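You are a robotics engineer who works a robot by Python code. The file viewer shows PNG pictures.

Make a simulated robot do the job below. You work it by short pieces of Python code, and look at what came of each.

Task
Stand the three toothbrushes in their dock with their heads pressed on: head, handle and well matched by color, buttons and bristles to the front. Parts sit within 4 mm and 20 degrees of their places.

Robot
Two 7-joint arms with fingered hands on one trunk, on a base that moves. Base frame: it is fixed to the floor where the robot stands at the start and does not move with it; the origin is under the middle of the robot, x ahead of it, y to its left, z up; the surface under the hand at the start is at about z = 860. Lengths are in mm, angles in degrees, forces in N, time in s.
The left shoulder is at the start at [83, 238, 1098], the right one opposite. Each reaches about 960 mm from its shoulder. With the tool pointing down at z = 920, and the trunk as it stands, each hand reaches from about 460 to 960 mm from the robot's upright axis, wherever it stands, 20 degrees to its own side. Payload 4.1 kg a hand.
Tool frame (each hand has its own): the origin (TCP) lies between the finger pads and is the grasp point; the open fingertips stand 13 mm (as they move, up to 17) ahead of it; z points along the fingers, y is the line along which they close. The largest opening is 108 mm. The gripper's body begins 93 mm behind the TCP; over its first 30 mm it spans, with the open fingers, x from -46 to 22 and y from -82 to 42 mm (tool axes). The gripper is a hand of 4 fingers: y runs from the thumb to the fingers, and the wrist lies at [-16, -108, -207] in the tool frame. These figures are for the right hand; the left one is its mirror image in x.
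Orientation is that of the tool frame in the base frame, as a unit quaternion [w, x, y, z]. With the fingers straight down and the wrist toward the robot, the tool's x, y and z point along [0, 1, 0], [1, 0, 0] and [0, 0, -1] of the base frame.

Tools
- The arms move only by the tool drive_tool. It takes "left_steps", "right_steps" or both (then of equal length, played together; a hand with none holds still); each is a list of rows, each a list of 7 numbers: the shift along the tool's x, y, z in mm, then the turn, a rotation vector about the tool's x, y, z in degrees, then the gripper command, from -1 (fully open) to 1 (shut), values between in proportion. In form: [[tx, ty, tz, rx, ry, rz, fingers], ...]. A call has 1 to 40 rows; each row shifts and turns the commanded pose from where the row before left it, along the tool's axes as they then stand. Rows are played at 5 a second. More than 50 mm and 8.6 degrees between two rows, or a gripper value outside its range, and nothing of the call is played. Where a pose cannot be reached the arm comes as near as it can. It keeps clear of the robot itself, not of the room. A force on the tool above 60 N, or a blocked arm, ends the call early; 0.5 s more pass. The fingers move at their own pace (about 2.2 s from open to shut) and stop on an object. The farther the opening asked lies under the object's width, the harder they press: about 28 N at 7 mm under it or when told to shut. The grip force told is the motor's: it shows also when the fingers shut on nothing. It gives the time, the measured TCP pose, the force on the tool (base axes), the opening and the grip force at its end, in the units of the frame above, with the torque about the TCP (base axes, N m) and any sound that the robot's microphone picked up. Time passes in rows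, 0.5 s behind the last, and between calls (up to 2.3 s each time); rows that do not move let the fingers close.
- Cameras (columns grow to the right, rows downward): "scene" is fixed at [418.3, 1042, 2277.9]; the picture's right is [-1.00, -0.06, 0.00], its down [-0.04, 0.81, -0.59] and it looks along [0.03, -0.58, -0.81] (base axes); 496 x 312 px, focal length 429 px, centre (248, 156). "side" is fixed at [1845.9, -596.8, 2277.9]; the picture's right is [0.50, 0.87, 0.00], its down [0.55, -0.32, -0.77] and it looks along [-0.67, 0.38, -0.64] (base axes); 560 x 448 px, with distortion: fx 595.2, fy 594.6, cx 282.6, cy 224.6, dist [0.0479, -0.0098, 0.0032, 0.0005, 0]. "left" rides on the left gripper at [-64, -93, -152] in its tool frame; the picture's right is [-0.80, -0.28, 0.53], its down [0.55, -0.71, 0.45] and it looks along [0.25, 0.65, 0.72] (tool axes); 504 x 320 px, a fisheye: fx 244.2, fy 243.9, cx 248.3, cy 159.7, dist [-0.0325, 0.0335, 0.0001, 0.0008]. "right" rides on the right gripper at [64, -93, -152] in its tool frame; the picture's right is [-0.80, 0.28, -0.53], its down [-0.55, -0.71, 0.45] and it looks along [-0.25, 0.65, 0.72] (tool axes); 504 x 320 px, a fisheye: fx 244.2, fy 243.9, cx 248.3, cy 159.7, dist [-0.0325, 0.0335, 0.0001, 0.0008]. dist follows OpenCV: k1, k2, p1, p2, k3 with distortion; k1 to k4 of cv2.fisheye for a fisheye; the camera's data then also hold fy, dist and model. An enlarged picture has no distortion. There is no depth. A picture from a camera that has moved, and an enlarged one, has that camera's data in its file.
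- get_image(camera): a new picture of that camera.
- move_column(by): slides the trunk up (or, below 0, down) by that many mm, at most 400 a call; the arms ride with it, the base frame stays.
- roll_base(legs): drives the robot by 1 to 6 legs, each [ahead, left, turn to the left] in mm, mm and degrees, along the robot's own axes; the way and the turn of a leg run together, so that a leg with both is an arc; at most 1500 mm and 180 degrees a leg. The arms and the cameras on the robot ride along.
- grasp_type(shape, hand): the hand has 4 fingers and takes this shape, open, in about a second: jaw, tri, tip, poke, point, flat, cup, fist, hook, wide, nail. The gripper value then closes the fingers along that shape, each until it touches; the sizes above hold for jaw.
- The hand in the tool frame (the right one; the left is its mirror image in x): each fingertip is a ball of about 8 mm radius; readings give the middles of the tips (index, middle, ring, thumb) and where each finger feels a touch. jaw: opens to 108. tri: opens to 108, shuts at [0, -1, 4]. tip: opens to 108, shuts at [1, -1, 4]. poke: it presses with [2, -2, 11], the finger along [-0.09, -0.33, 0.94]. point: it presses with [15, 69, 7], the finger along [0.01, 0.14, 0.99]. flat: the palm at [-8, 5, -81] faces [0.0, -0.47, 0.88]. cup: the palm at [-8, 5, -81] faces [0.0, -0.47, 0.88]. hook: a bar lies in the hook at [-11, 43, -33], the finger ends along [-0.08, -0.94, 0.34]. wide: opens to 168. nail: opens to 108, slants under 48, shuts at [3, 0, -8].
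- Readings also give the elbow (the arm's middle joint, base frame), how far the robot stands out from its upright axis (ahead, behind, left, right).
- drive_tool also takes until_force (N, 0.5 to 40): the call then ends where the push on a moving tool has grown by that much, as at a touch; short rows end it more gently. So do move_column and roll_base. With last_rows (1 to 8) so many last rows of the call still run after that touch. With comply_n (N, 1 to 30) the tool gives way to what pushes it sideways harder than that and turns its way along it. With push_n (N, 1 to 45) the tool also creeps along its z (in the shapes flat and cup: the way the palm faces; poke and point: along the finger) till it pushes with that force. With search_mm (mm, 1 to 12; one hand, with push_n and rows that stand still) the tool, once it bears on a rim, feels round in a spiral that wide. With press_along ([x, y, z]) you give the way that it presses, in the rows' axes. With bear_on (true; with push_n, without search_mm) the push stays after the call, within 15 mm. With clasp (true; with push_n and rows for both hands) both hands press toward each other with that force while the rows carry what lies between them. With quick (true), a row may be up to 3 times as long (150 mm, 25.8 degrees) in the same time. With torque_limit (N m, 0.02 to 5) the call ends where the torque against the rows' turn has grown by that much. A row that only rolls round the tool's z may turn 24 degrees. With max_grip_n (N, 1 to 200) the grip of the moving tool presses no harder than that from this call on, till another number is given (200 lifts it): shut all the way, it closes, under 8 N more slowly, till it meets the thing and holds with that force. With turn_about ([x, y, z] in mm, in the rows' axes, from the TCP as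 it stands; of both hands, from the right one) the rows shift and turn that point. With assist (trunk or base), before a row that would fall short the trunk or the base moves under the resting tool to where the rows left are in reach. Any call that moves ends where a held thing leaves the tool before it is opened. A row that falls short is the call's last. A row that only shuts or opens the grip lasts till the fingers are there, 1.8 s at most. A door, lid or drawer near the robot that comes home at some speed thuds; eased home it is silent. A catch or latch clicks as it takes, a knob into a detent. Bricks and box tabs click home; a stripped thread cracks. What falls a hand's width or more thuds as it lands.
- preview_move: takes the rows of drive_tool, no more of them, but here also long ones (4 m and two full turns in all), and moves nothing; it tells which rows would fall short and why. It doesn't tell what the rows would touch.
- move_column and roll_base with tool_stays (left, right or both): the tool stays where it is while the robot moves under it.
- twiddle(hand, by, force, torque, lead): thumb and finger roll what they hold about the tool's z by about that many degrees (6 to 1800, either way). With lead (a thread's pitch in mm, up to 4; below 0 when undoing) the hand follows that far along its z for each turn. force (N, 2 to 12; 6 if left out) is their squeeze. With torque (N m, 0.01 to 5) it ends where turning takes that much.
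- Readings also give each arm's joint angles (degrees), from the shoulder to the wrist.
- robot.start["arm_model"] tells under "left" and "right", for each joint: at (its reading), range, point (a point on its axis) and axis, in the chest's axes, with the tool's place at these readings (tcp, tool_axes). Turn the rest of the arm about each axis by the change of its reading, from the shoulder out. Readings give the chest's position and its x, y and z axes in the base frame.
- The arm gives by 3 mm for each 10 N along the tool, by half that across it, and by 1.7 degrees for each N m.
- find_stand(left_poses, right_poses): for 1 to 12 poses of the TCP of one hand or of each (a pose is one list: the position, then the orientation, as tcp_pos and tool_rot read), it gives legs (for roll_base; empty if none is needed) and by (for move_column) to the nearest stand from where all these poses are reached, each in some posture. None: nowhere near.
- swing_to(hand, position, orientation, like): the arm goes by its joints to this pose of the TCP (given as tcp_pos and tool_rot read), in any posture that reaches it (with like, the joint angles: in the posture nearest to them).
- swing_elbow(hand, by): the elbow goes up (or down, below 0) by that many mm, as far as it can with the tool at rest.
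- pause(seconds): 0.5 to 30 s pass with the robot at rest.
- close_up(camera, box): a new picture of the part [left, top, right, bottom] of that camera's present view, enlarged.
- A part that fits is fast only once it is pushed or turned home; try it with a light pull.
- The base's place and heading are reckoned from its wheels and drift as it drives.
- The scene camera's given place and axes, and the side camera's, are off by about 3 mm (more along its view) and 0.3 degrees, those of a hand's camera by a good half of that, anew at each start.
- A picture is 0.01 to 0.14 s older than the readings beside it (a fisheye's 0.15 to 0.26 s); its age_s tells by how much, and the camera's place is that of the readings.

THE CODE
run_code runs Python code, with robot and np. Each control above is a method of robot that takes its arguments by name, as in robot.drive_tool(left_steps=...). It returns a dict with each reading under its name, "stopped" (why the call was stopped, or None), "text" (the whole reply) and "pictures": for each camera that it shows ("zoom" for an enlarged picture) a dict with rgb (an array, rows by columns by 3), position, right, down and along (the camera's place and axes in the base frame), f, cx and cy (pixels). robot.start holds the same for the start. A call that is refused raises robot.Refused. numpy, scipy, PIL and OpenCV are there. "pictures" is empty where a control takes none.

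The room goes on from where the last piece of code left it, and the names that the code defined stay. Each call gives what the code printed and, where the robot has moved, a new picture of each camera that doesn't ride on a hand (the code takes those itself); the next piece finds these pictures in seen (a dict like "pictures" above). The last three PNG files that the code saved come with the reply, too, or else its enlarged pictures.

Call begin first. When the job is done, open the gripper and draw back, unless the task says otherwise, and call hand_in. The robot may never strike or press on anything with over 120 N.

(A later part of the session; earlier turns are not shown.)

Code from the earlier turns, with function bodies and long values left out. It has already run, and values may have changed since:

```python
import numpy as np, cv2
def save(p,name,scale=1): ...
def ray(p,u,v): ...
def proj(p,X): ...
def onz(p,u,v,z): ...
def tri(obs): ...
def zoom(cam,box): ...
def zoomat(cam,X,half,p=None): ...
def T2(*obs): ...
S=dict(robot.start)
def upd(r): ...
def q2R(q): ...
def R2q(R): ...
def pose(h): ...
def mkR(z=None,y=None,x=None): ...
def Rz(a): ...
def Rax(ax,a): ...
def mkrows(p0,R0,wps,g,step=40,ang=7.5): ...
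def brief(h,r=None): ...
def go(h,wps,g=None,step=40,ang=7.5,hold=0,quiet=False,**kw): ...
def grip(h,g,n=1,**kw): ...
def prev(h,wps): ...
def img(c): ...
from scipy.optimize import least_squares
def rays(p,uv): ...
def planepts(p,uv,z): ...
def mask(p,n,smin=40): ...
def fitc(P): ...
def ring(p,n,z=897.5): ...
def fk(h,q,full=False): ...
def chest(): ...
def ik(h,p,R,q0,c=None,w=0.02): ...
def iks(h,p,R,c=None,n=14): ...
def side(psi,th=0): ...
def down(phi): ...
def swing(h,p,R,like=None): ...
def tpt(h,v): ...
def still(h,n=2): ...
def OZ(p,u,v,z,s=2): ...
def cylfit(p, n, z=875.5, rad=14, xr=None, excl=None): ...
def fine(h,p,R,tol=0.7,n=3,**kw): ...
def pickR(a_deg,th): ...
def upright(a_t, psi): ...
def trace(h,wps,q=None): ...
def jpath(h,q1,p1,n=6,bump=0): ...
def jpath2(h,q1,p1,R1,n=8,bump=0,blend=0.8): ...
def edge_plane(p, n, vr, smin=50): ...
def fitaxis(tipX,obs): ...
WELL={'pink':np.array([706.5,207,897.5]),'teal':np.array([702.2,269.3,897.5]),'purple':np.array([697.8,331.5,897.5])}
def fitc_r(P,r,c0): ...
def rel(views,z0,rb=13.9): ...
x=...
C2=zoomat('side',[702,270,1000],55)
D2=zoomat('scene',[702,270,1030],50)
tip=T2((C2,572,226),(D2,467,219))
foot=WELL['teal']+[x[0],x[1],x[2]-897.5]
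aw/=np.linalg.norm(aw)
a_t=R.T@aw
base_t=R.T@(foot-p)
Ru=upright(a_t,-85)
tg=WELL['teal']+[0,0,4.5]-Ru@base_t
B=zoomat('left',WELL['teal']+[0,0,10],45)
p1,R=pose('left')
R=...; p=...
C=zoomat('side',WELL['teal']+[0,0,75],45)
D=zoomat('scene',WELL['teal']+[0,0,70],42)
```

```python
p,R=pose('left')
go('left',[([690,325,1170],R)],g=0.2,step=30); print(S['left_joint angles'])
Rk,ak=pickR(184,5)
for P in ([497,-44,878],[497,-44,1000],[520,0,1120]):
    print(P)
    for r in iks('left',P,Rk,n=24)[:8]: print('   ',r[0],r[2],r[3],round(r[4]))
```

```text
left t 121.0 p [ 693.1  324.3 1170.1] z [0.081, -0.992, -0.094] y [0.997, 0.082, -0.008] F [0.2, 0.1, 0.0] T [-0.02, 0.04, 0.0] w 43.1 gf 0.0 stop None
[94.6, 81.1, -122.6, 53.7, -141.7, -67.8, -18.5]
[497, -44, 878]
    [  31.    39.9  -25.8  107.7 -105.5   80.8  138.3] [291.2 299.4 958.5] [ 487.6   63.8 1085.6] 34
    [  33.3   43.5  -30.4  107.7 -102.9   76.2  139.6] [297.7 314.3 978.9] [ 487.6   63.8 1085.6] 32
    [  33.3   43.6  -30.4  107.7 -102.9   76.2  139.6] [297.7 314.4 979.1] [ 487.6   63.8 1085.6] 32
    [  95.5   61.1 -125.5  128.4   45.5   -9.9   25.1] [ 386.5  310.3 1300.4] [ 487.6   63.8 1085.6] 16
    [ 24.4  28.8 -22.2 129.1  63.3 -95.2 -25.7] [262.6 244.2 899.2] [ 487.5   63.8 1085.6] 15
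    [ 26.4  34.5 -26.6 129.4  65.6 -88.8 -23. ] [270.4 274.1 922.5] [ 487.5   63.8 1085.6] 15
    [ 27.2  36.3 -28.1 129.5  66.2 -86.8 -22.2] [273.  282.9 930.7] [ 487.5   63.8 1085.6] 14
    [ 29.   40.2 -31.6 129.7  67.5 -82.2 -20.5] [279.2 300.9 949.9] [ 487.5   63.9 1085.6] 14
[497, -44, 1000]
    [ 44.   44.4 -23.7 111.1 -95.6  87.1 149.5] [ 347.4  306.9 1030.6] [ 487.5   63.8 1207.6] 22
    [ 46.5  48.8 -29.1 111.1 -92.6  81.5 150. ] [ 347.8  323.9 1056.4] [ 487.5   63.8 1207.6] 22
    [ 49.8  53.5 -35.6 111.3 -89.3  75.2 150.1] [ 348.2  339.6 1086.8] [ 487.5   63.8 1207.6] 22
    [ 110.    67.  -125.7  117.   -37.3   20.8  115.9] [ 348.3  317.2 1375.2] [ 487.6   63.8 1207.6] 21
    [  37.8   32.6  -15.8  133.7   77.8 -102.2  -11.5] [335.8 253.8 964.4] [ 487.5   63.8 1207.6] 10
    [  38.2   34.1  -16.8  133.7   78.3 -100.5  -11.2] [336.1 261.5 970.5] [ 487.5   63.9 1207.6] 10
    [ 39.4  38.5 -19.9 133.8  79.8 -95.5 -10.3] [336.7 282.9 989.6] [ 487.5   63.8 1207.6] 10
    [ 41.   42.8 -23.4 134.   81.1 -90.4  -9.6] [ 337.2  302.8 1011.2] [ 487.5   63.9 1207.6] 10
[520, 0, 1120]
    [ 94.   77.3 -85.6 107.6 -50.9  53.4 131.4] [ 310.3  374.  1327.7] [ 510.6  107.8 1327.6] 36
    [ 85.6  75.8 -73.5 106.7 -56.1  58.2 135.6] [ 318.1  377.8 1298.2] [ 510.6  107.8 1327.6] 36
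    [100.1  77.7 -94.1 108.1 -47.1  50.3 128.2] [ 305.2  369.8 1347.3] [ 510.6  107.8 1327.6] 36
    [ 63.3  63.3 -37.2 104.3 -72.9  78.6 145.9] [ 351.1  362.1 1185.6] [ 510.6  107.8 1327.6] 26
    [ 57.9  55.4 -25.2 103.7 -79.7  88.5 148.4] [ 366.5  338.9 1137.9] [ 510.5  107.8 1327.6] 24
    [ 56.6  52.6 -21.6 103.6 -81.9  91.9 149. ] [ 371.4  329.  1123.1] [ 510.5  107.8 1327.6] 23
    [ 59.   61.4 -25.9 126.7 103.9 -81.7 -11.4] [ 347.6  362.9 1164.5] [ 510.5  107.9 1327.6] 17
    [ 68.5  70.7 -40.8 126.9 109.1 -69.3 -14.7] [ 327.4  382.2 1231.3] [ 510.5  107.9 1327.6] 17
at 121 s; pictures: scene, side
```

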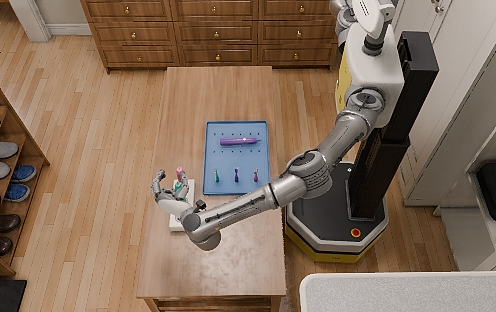

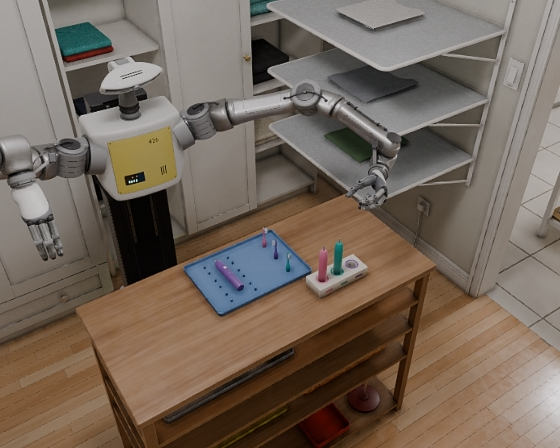

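```python
P1=[520,0,1130]
sol=ik('left',P1,Rk,[94,77,-86,108,-51,53,131]); print(sol)
w=jpath2('left',sol[0],P1,Rk,bump=30,n=10)
print([x[0].round() for x in w])
t=prev('left',w)['text']; print(t)
print(prev('left',w+[([497,-44,1000],Rk),([497,-44,878],Rk)])['text'])
q=sol[0]
for z in (1060,1000,940,878):
    r=ik('left',[497,-44,z],Rk,q); q=r[0]; print(r[0],r[1].round(1),r[2],r[3])
```

```text
(array([ 95.1,  77.4, -85.6, 107.1, -50.2,  54.3, 131.6]), np.float64(0.0003365158846919595), array([ 309.1,  373.2, 1332.2]), array([ 510.6,  107.8, 1337.6]), 36.87123232136385)
[array([ 725.,  300., 1212.]), array([ 754.,  284., 1242.]), array([ 775.,  270., 1257.]), array([ 786.,  252., 1253.]), array([ 784.,  224., 1234.]), array([ 767.,  185., 1205.]), array([ 730.,  136., 1173.]), array([ 675.,   83., 1147.]), array([ 603.,   35., 1132.]), array([ 520.,    0., 1130.])]
every row is in reach
left fingertips at the last pose, as now bent (base frame): [[513.0, -30.0, 1126.0], [531.0, -29.0, 1128.0], [540.0, 8.0, 1193.0], [519.0, 29.0, 1128.0]]
every row is in reach
left fingertips at the last pose, as now bent (base frame): [[490.0, -74.0, 874.0], [508.0, -73.0, 876.0], [517.0, -36.0, 941.0], [496.0, -14.0, 876.0]]
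[ 92.6  72.3 -89.7 113.5 -59.3  43.3 139.8] 0.0 [ 337.4  356.8 1315.1] [ 487.6   63.8 1267.6]
[ 87.7  70.  -92.7 113.6 -64.3  37.6 139.3] 0.0 [ 348.8  354.8 1288.4] [ 487.6   63.8 1207.6]
[ 82.8  67.1 -95.5 112.1 -68.9  32.4 138.5] 0.0 [ 360.6  350.1 1258.3] [ 487.6   63.8 1147.6]
[ 77.4  63.5 -97.9 109.  -72.7  27.5 136.9] 0.0 [ 371.4  342.8 1223.1] [ 487.6   63.8 1085.6]
at 121 s; pictures: scene, side
```

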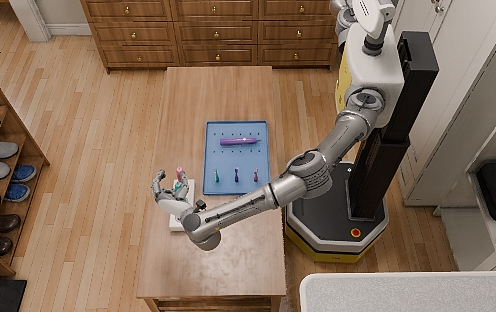

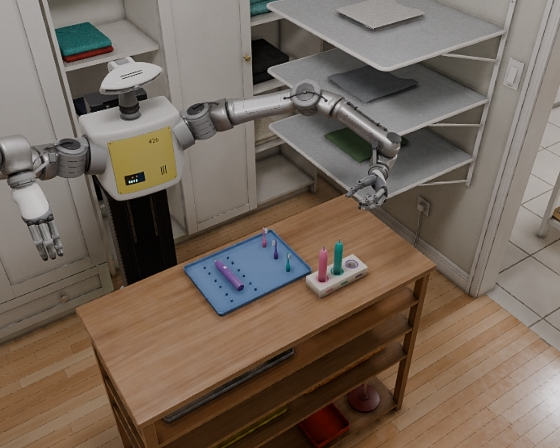

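```python
w_to_purple=w
go('left',w,step=40,ang=8,hold=1); print(S['left_joint angles'],S['left_elbow'])
go('left',[([497,-44,960],Rk)],step=30,hold=2); print(S['left_joint angles'],S['left_elbow'])
B=zoomat('left',[485,-44,880],75); save(B,'a.png',2)
C=zoomat('side',[500,-44,900],42); save(C,'b.png',2)
D=zoomat('scene',[500,-44,900],42); save(D,'c.png',2)
```

```text
left t 129.4 p [ 519.4   -2.6 1131.2] z [0.088, 0.007, -0.996] y [0.072, -0.997, -0.001] F [-1.1, -0.7, 0.6] T [-0.02, 0.01, -0.01] w 43.1 gf 0.1 stop None
[129.1, 74.5, -132.7, 112.2, -23.6, 38.8, 108.4] [278.4, 334.6, 1440.3]
left t 131.3 p [495.4 -41.6 959.7] z [0.086, 0.009, -0.996] y [0.074, -0.997, -0.003] F [-0.2, -0.4, 0.2] T [0.0, -0.03, -0.01] w 43.1 gf 0.0 stop None
[107.2, 64.8, -128.6, 117.7, -36.4, 15.2, 112.4] [360.8, 311.7, 1362.1]
at 131 s; pictures: scene, side, a.png, b.png, c.png
```

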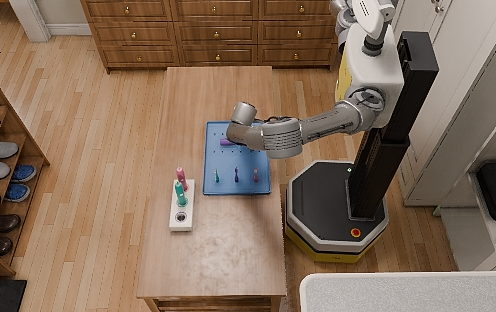

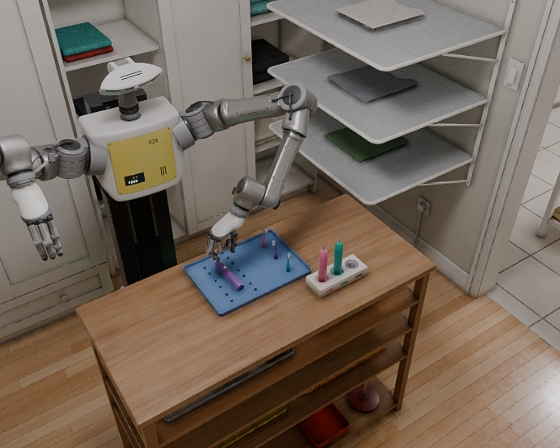

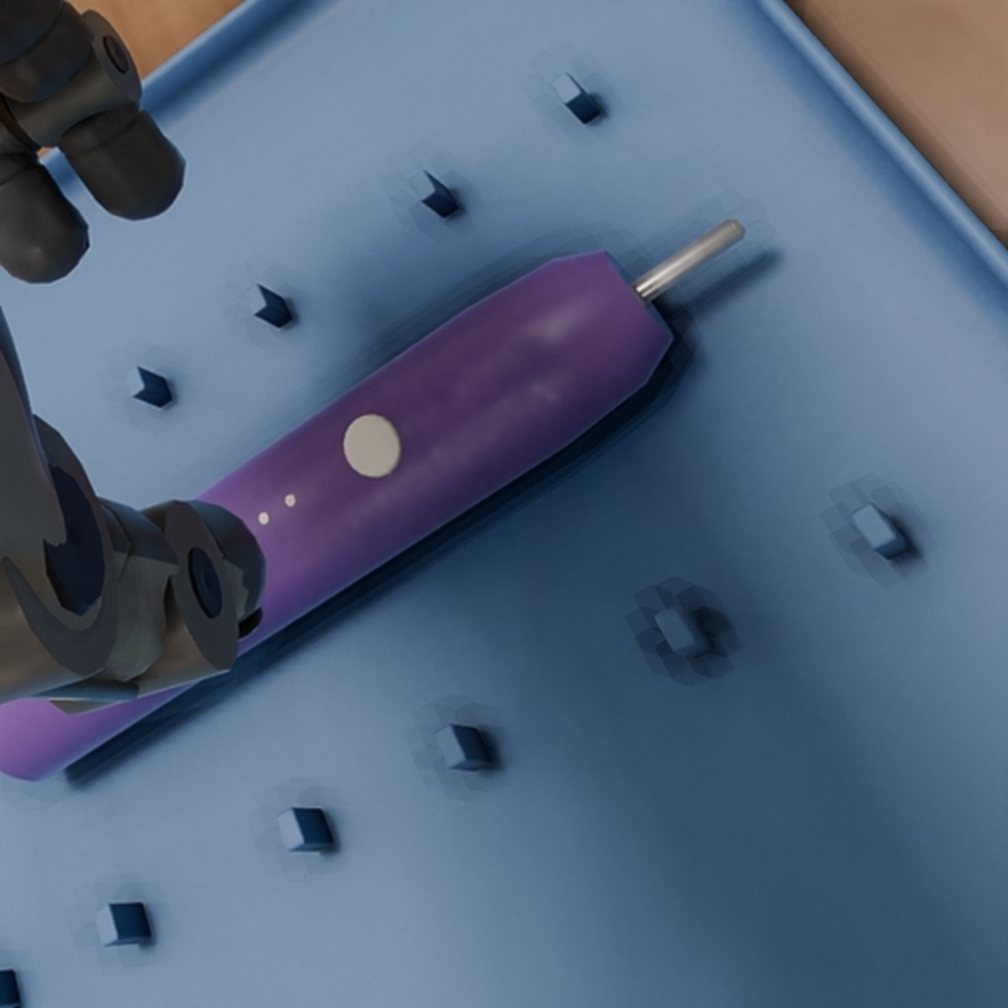

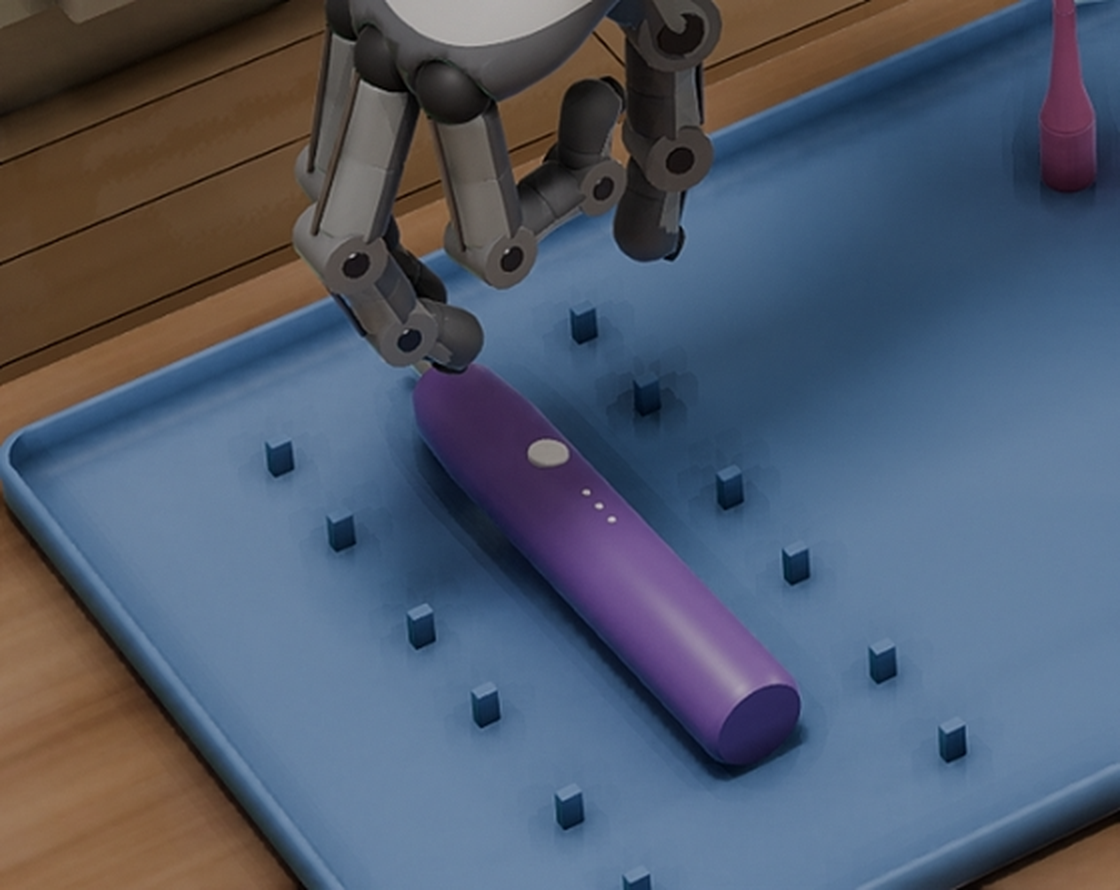

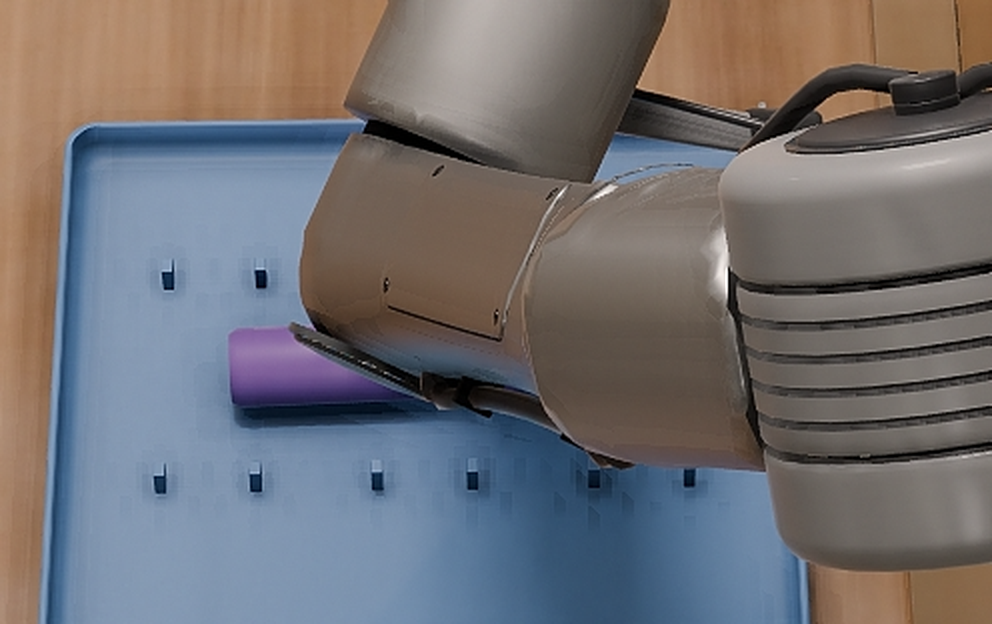

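```python
print(OZ(B,737,228,876),OZ(B,641,293,876),'btn',OZ(B,372,446,889.5),T2((B,372,446),(C,548,453)),'base',OZ(C,760,722,876),OZ(D,232,367,876))
P=cylfit(B,'purple',876); print([(x,round((lambda q:(q[:,1].min()+q[:,1].max())/2 if len(q) else 0)(P[np.abs(P[:,0]-x)<1.5]),1)) for x in (460,480,495,505)])
P=cylfit(C,'purple',876); print([(x,round((lambda q:(q[:,1].min()+q[:,1].max())/2 if len(q) else 0)(P[np.abs(P[:,0]-x)<1.5]),1)) for x in (470,495,530,560)])
tgt=np.array([497,-46,878.3])
fine('left',tgt+[0,0,24],Rk,tol=1.0,step=15)
B=zoomat('left',tpt('left',[-15,0,15]),70); save(B,'a.png',2)
C=zoomat('side',[500,-44,900],42); save(C,'b.png',2)
```

```text
[423.8 -56.3 876. ] [442.6 -54.1 876. ] btn [493.  -46.6 889.5] (array([492.5, -45.2, 891.6]), [0.6, 0.6]) base [590.4 -34.5 876. ] [592.1 -33.2 876. ]
[(460, np.float64(-52.9)), (480, np.float64(-50.9)), (495, np.float64(-49.3)), (505, np.float64(-48.2))]
[(470, np.float64(-47.6)), (495, np.float64(-45.1)), (530, np.float64(-40.8)), (560, np.float64(-37.6))]
left t 134.2 p [496.4 -45.5 902.9] z [0.088, 0.007, -0.996] y [0.07, -0.998, -0.001] F [0.5, -0.1, 0.3] T [0.03, 0.02, -0.03] w 43.1 gf 0.0 stop None
at 134 s; pictures: scene, side, a.png, b.png
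```

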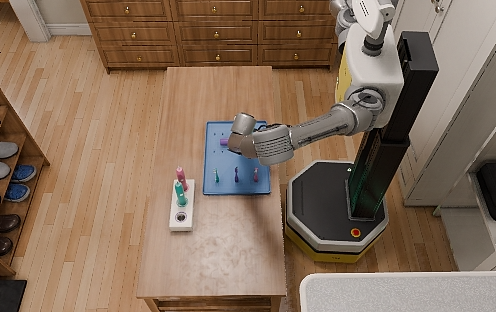

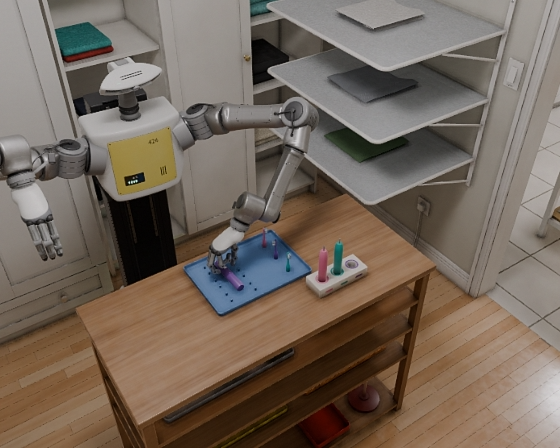

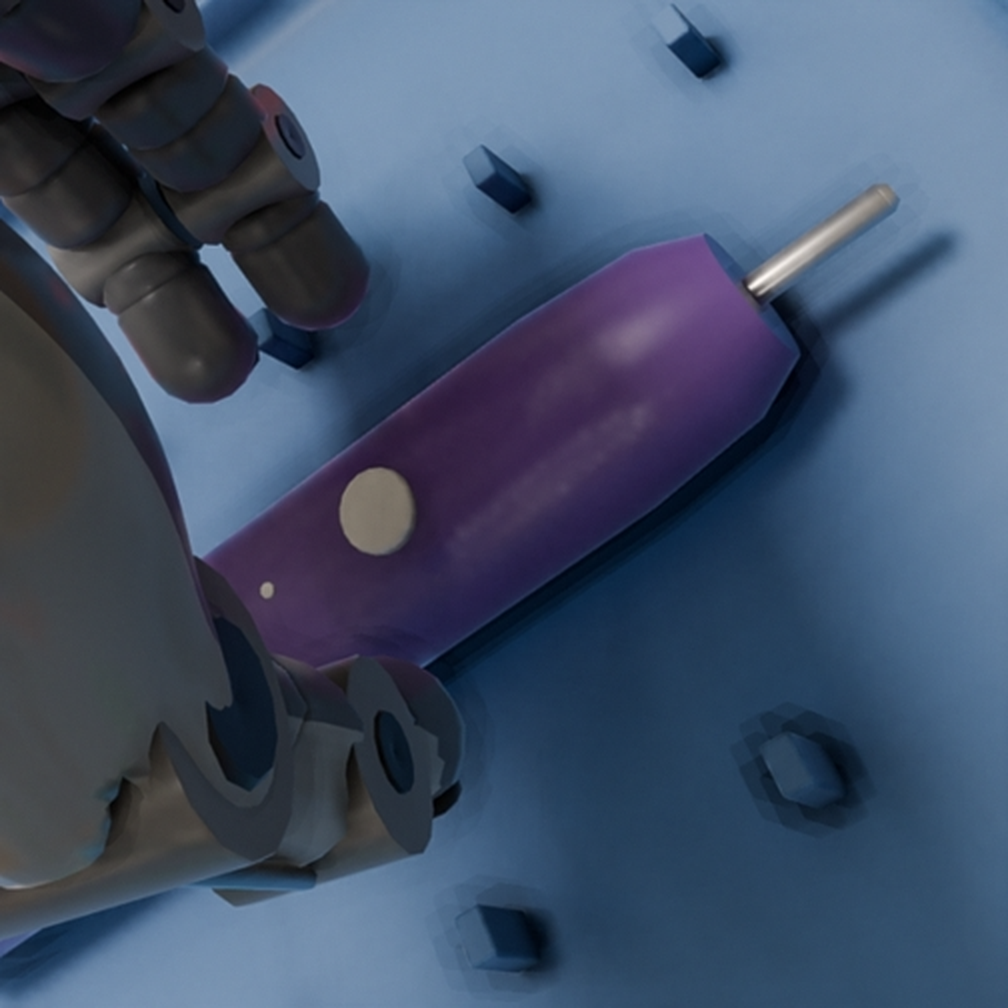

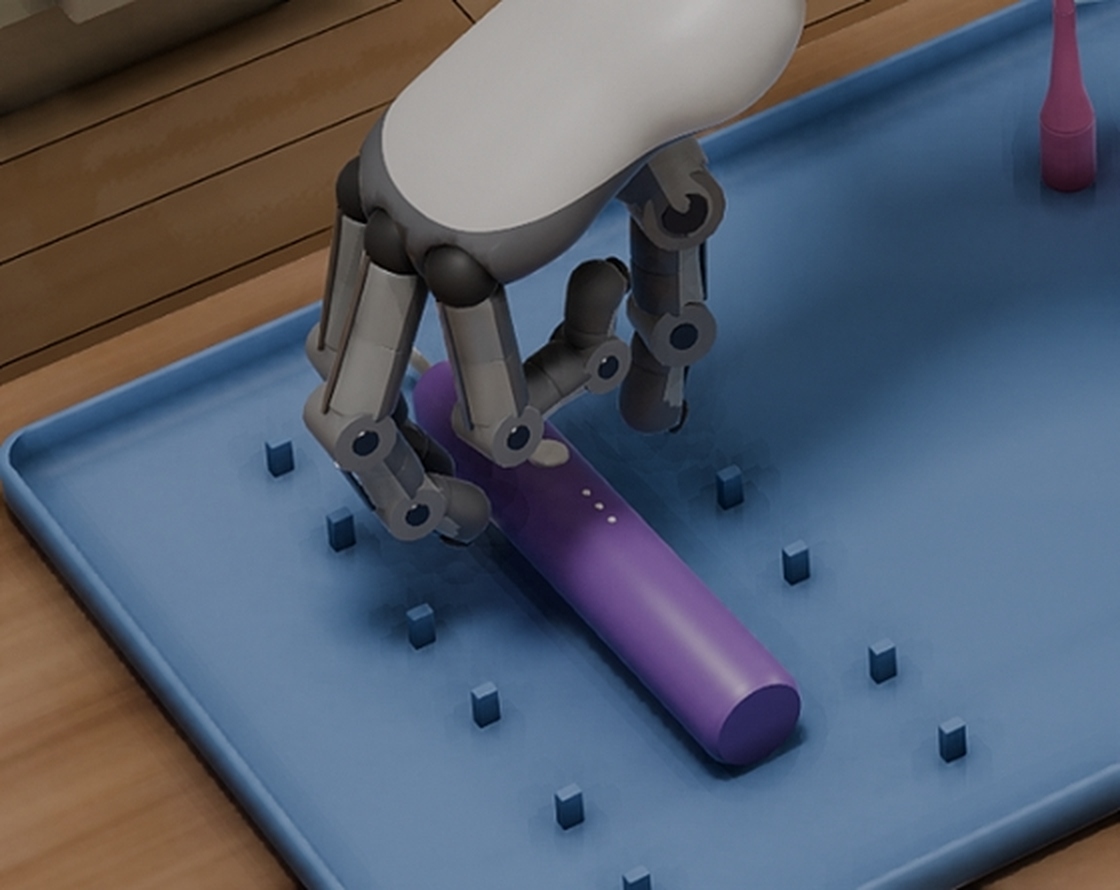

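```python
print(OZ(B,885,195,876),OZ(B,753,290,876))
Rk,ak=pickR(186.3,5)
tgt=np.array([495.5,-47,878.6])
go('left',[(tgt+[0,0,22],Rk)],g=0.28,hold=2)
r=go('left',[(tgt,Rk)],step=4,until_force=3,hold=1)
p,R=pose('left')
if abs(p[2]-tgt[2])<2.0:
    r=grip('left',0.7,n=1,max_grip_n=24); r=still('left',3); brief('left'); print(S['left_fingertips'],S.get('left_touch'))
    p,R=pose('left')
    go('left',[(p+[0,0,15],R)],step=5,quiet=True)
    go('left',[(p+[15,0,125],R)],step=20,hold=3); print(S.get('left_mean force'))
B=zoomat('left',tpt('left',[-35,0,5]),75); save(B,'a.png',2)
C=zoomat('side',tpt('left',[0,0,30]),47); save(C,'b.png',2)
```

```text
[426.5 -56.7 876. ] [445.2 -54.7 876. ]
left t 135.1 p [495.2 -45.9 899.9] z [0.083, 0.013, -0.996] y [0.116, -0.993, -0.003] F [0.8, -0.3, 0.2] T [-0.01, -0.03, -0.01] w 39.0 gf 0.1 stop None
left t 136.7 p [495.3 -48.1 876.6] z [0.088, 0.007, -0.996] y [0.106, -0.994, 0.003] F [-1.0, 0.0, 0.6] T [-0.02, 0.05, -0.02] w 39.2 gf 0.1 stop None
   ['left_touch: [[-13.6, 27.6, 13.0], -, -, -]']
at 137 s; pictures: scene, side, a.png, b.png
```

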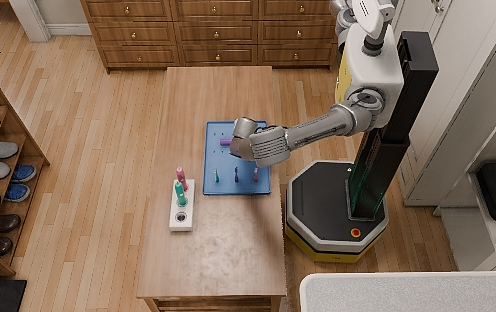

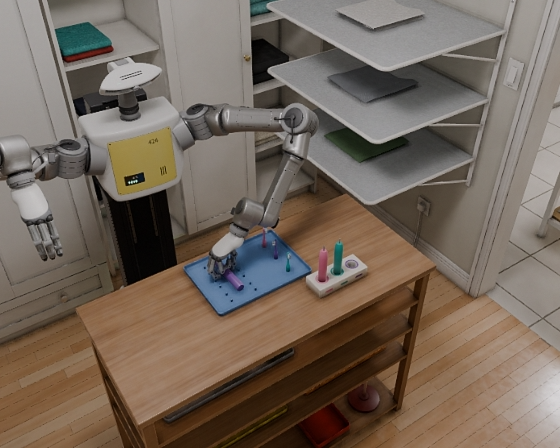

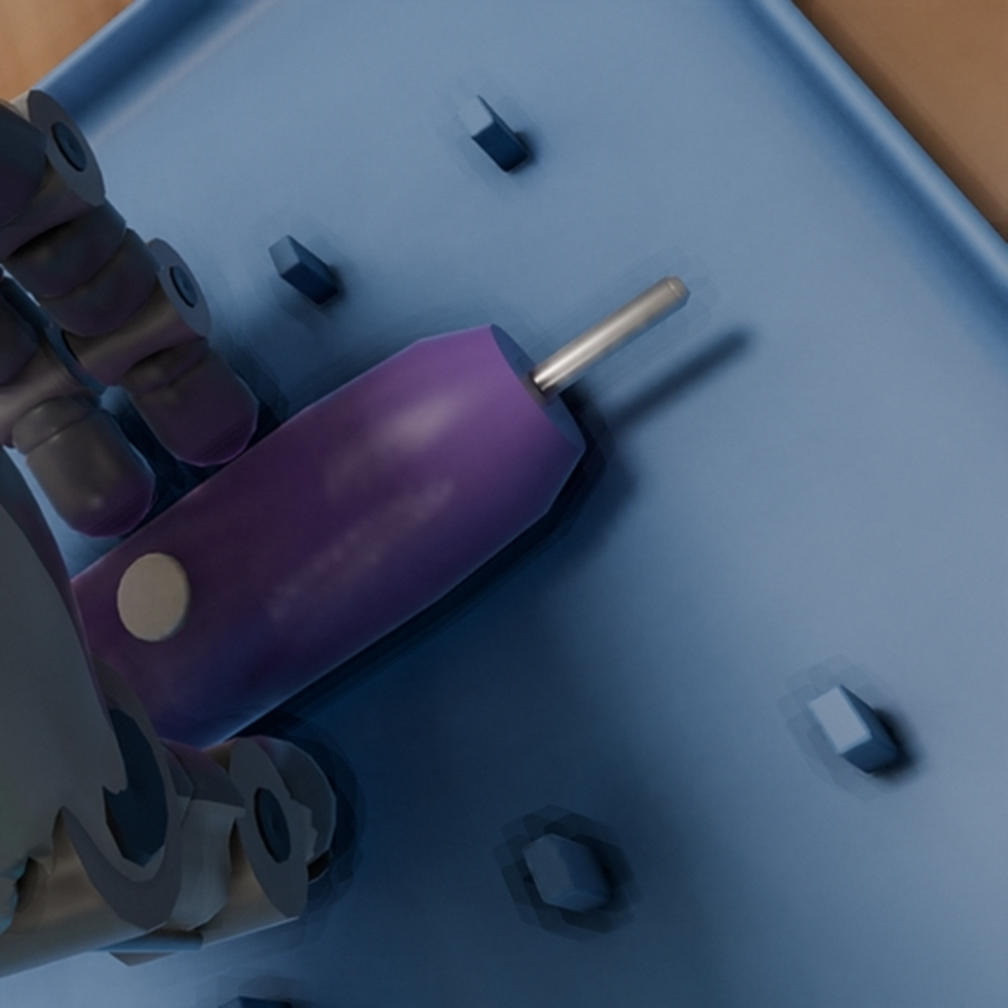

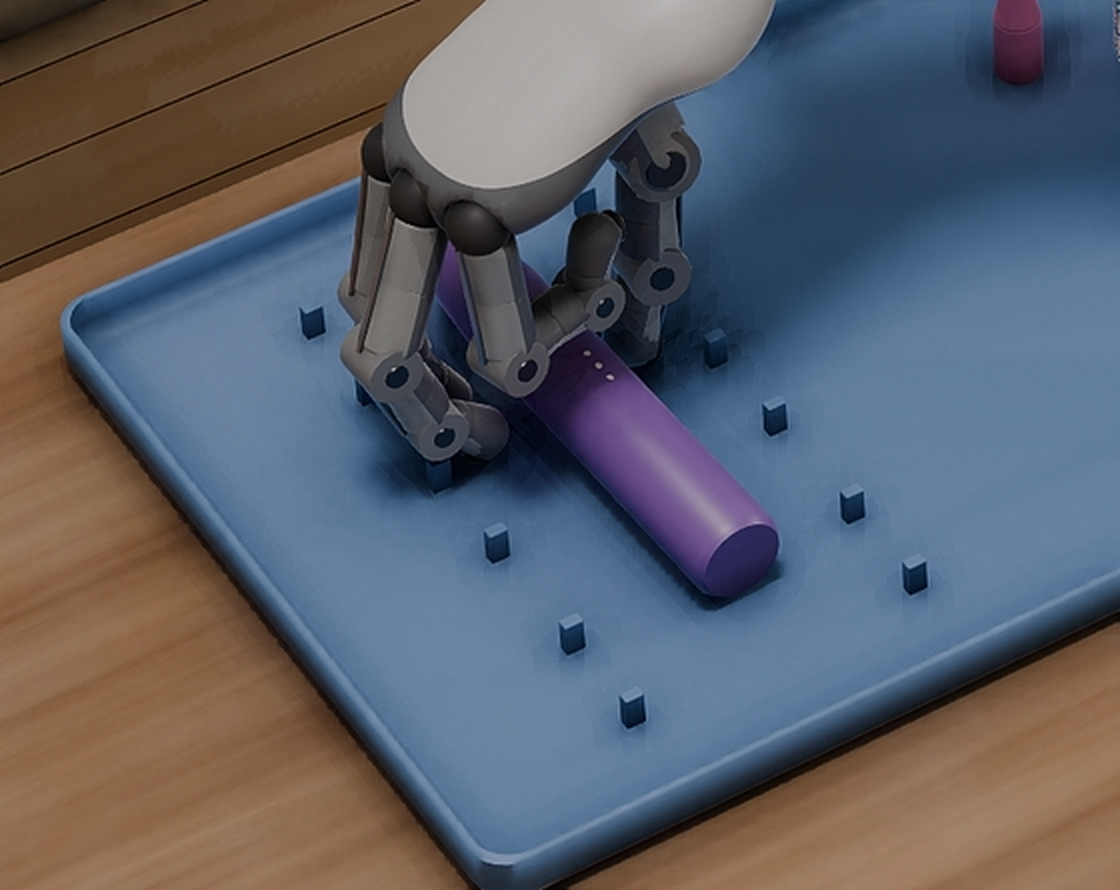

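```python
p,R=pose('left')
go('left',[(p+[0,0.5,1.2],R)],hold=1)
r=grip('left',0.7,n=1,max_grip_n=24); r=still('left',3); brief('left'); print(S['left_fingertips'],S.get('left_touch'))
p,R=pose('left')
go('left',[(p+[0,0,15],R)],step=5,quiet=True)
go('left',[(p+[15,0,125],R)],step=20,hold=3); print(S.get('left_mean force'))
B=zoomat('left',tpt('left',[-35,0,5]),75); save(B,'a.png',2)
C=zoomat('side',tpt('left',[0,0,30]),47); save(C,'b.png',2)
```

```text
left t 137.6 p [496.6 -47.  878.6] z [0.088, 0.007, -0.996] y [0.106, -0.994, 0.003] F [-0.4, 1.0, -0.1] T [-0.01, -0.02, -0.02] w 38.1 gf 0.2 stop None
left t 138.9 p [496.6 -47.1 878.4] z [0.088, 0.007, -0.996] y [0.106, -0.994, 0.003] F [0.7, -0.5, 0.4] T [-0.02, 0.0, 0.02] w 21.6 gf 23.2 stop None
left t 140.0 p [496.6 -47.1 878.4] z [0.088, 0.007, -0.996] y [0.106, -0.994, 0.003] F [1.8, 0.5, -0.4] T [-0.01, 0.04, -0.01] w 21.6 gf 21.2 stop None
[[-8.4, 18.5, 4.2], [10.1, 17.9, 4.5], [27.0, -3.7, -71.5], [0.6, -18.8, 2.6]] [[-9.5, 13.6, 4.7], [8.9, 13.5, 4.0], None, [1.3, -14.0, 2.9]]
left t 143.4 p [ 510.5  -47.9 1000.8] z [0.088, 0.007, -0.996] y [0.106, -0.994, 0.003] F [0.6, -0.1, -0.9] T [0.0, 0.04, -0.03] w 21.7 gf 22.4 stop None
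   ['left_touch: [[-8.1, 13.1, 4.2], [8.6, 13.8, 4.7], -, [0.7, -14.1, 2.5]]']
[-0.24, -0.05, -0.69]
at 143 s; pictures: scene, side, a.png, b.png
```

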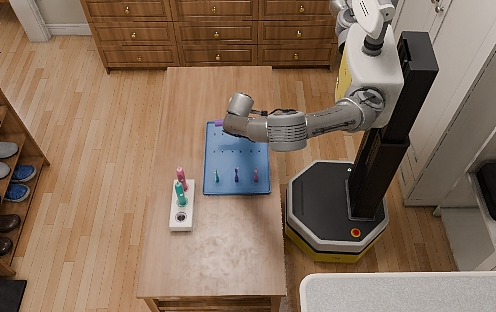

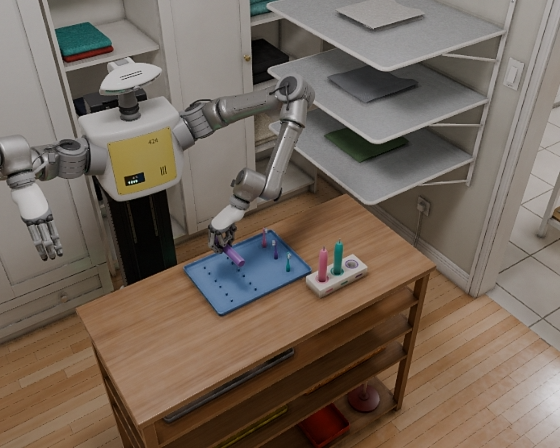

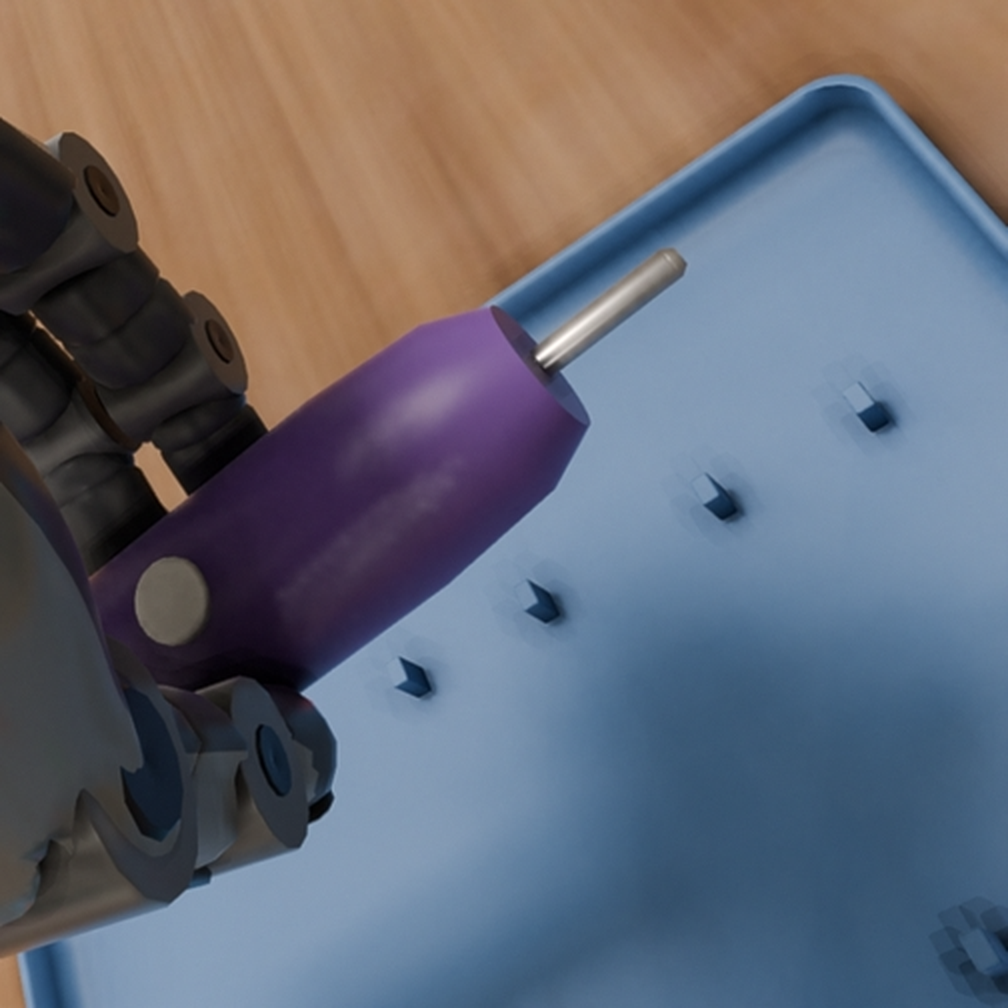

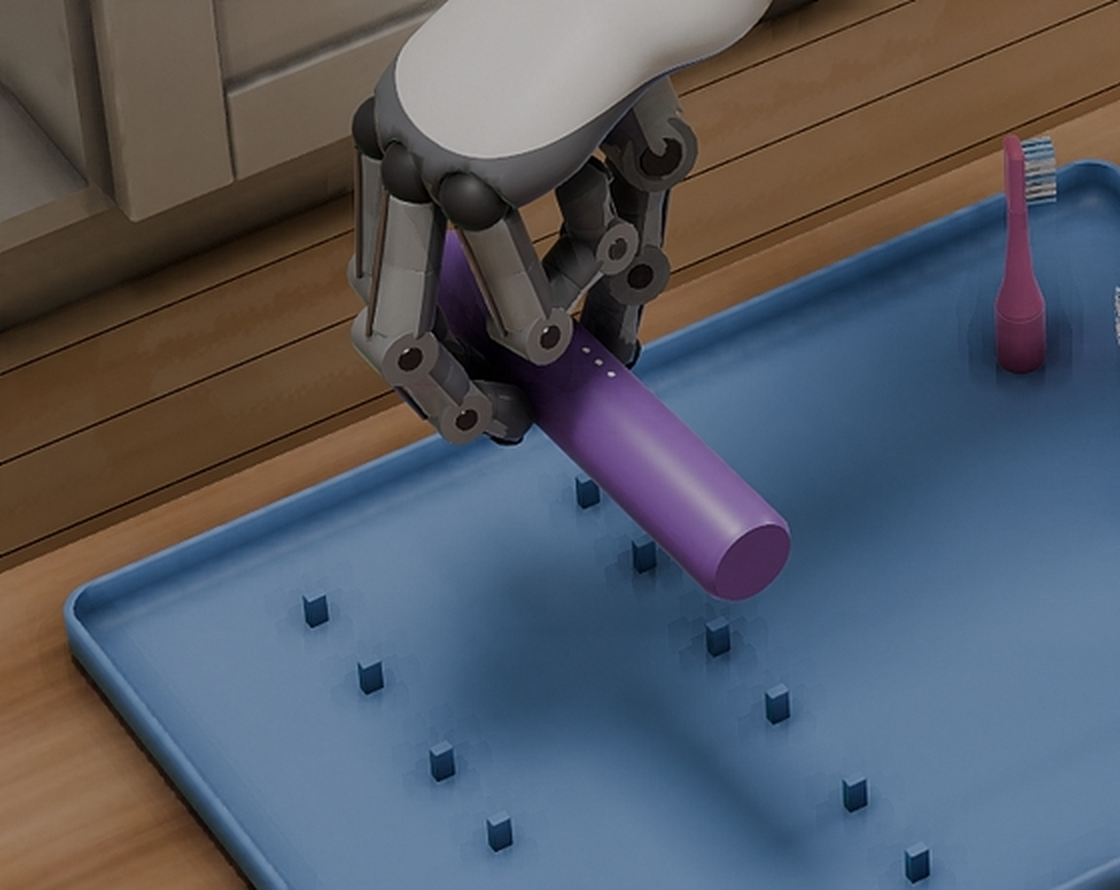

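```python
p,R=pose('left')
a_t=np.array([-0.995,-0.005,-0.098]); a_t/=np.linalg.norm(a_t)
go('left',[([530,0,1160],R)],step=30); print(S['left_joint angles'])
Ru=upright(a_t,-78)
P1=[698,338,1190]
sol=ik('left',P1,Ru,[100,81,-124,58,-141,-62,-20]); print(sol)
w=jpath2('left',sol[0],P1,Ru,bump=40,n=10)
print([x[0].round() for x in w])
t=prev('left',w)['text']; print(t)
if t.startswith('every'):
    go('left',w,step=30,ang=7,hold=1); print(S['left_joint angles'],S['left_elbow'])
    go('left',[([699,330,1012],Ru)],step=25,hold=2)
C2=zoomat('side',[698,331,1000],55); save(C2,'b.png',2)
D2=zoomat('scene',[698,331,1030],50); save(D2,'c.png',2)
B=zoomat('left',WELL['purple']+[0,0,10],45); save(B,'a.png',2)
```

```text
left t 145.2 p [ 530.9   -0.1 1161.7] z [0.088, 0.005, -0.996] y [0.106, -0.994, 0.005] F [0.0, -1.4, -0.6] T [-0.02, 0.06, 0.01] w 21.7 gf 22.4 stop None
   ['left_touch: [[-9.2, 13.2, 3.3], [8.6, 12.8, 3.8], -, [0.9, -14.3, 2.7]]']
[126.3, 76.0, -124.6, 108.1, -28.2, 44.2, 115.8]
(array([  99.3,   84.2, -125.6,   58.1, -140.4,  -59.6,  -18.8]), np.float64(0.000867172561879951), array([ 267. ,  400.2, 1329.4]), array([ 548.9,  518.4, 1194.7]), 21.412668522800544)
[array([ 605.,   46., 1169.]), array([ 671.,   98., 1190.]), array([ 722.,  151., 1220.]), array([ 756.,  198., 1253.]), array([ 773.,  235., 1281.]), array([ 776.,  262., 1297.]), array([ 768.,  281., 1296.]), array([ 752.,  296., 1276.]), array([ 728.,  313., 1239.]), array([ 698.,  338., 1190.])]
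every row is in reach
left fingertips at the last pose, as now bent (base frame): [[717.0, 337.0, 1198.0], [716.0, 339.0, 1179.0], [679.0, 409.0, 1170.0], [680.0, 331.0, 1189.0]]
left t 155.2 p [ 697.7  338.9 1189.7] z [0.207, -0.973, -0.097] y [0.978, 0.208, -0.001] F [1.0, 0.5, 0.1] T [0.01, -0.02, 0.0] w 21.8 gf 22.2 stop None
   ['left_touch: [[-10.6, 13.3, 3.4], [9.4, 13.0, 4.4], -, [0.3, -13.6, 1.6]]']
[88.2, 88.7, -102.9, 62.5, -154.8, -53.7, -12.3] [243.2, 419.0, 1306.0]
left t 157.7 p [ 698.8  329.6 1012.4] z [0.21, -0.973, -0.099] y [0.977, 0.212, -0.009] F [-1.4, 0.5, -1.3] T [-0.03, -0.01, 0.01] w 21.7 gf 21.5 stop None
   ['left_touch: [[-10.4, 11.8, 3.9], [9.4, 13.3, 4.8], -, [0.9, -13.7, 2.7]]']
at 158 s; pictures: scene, side, b.png, c.png, a.png
```

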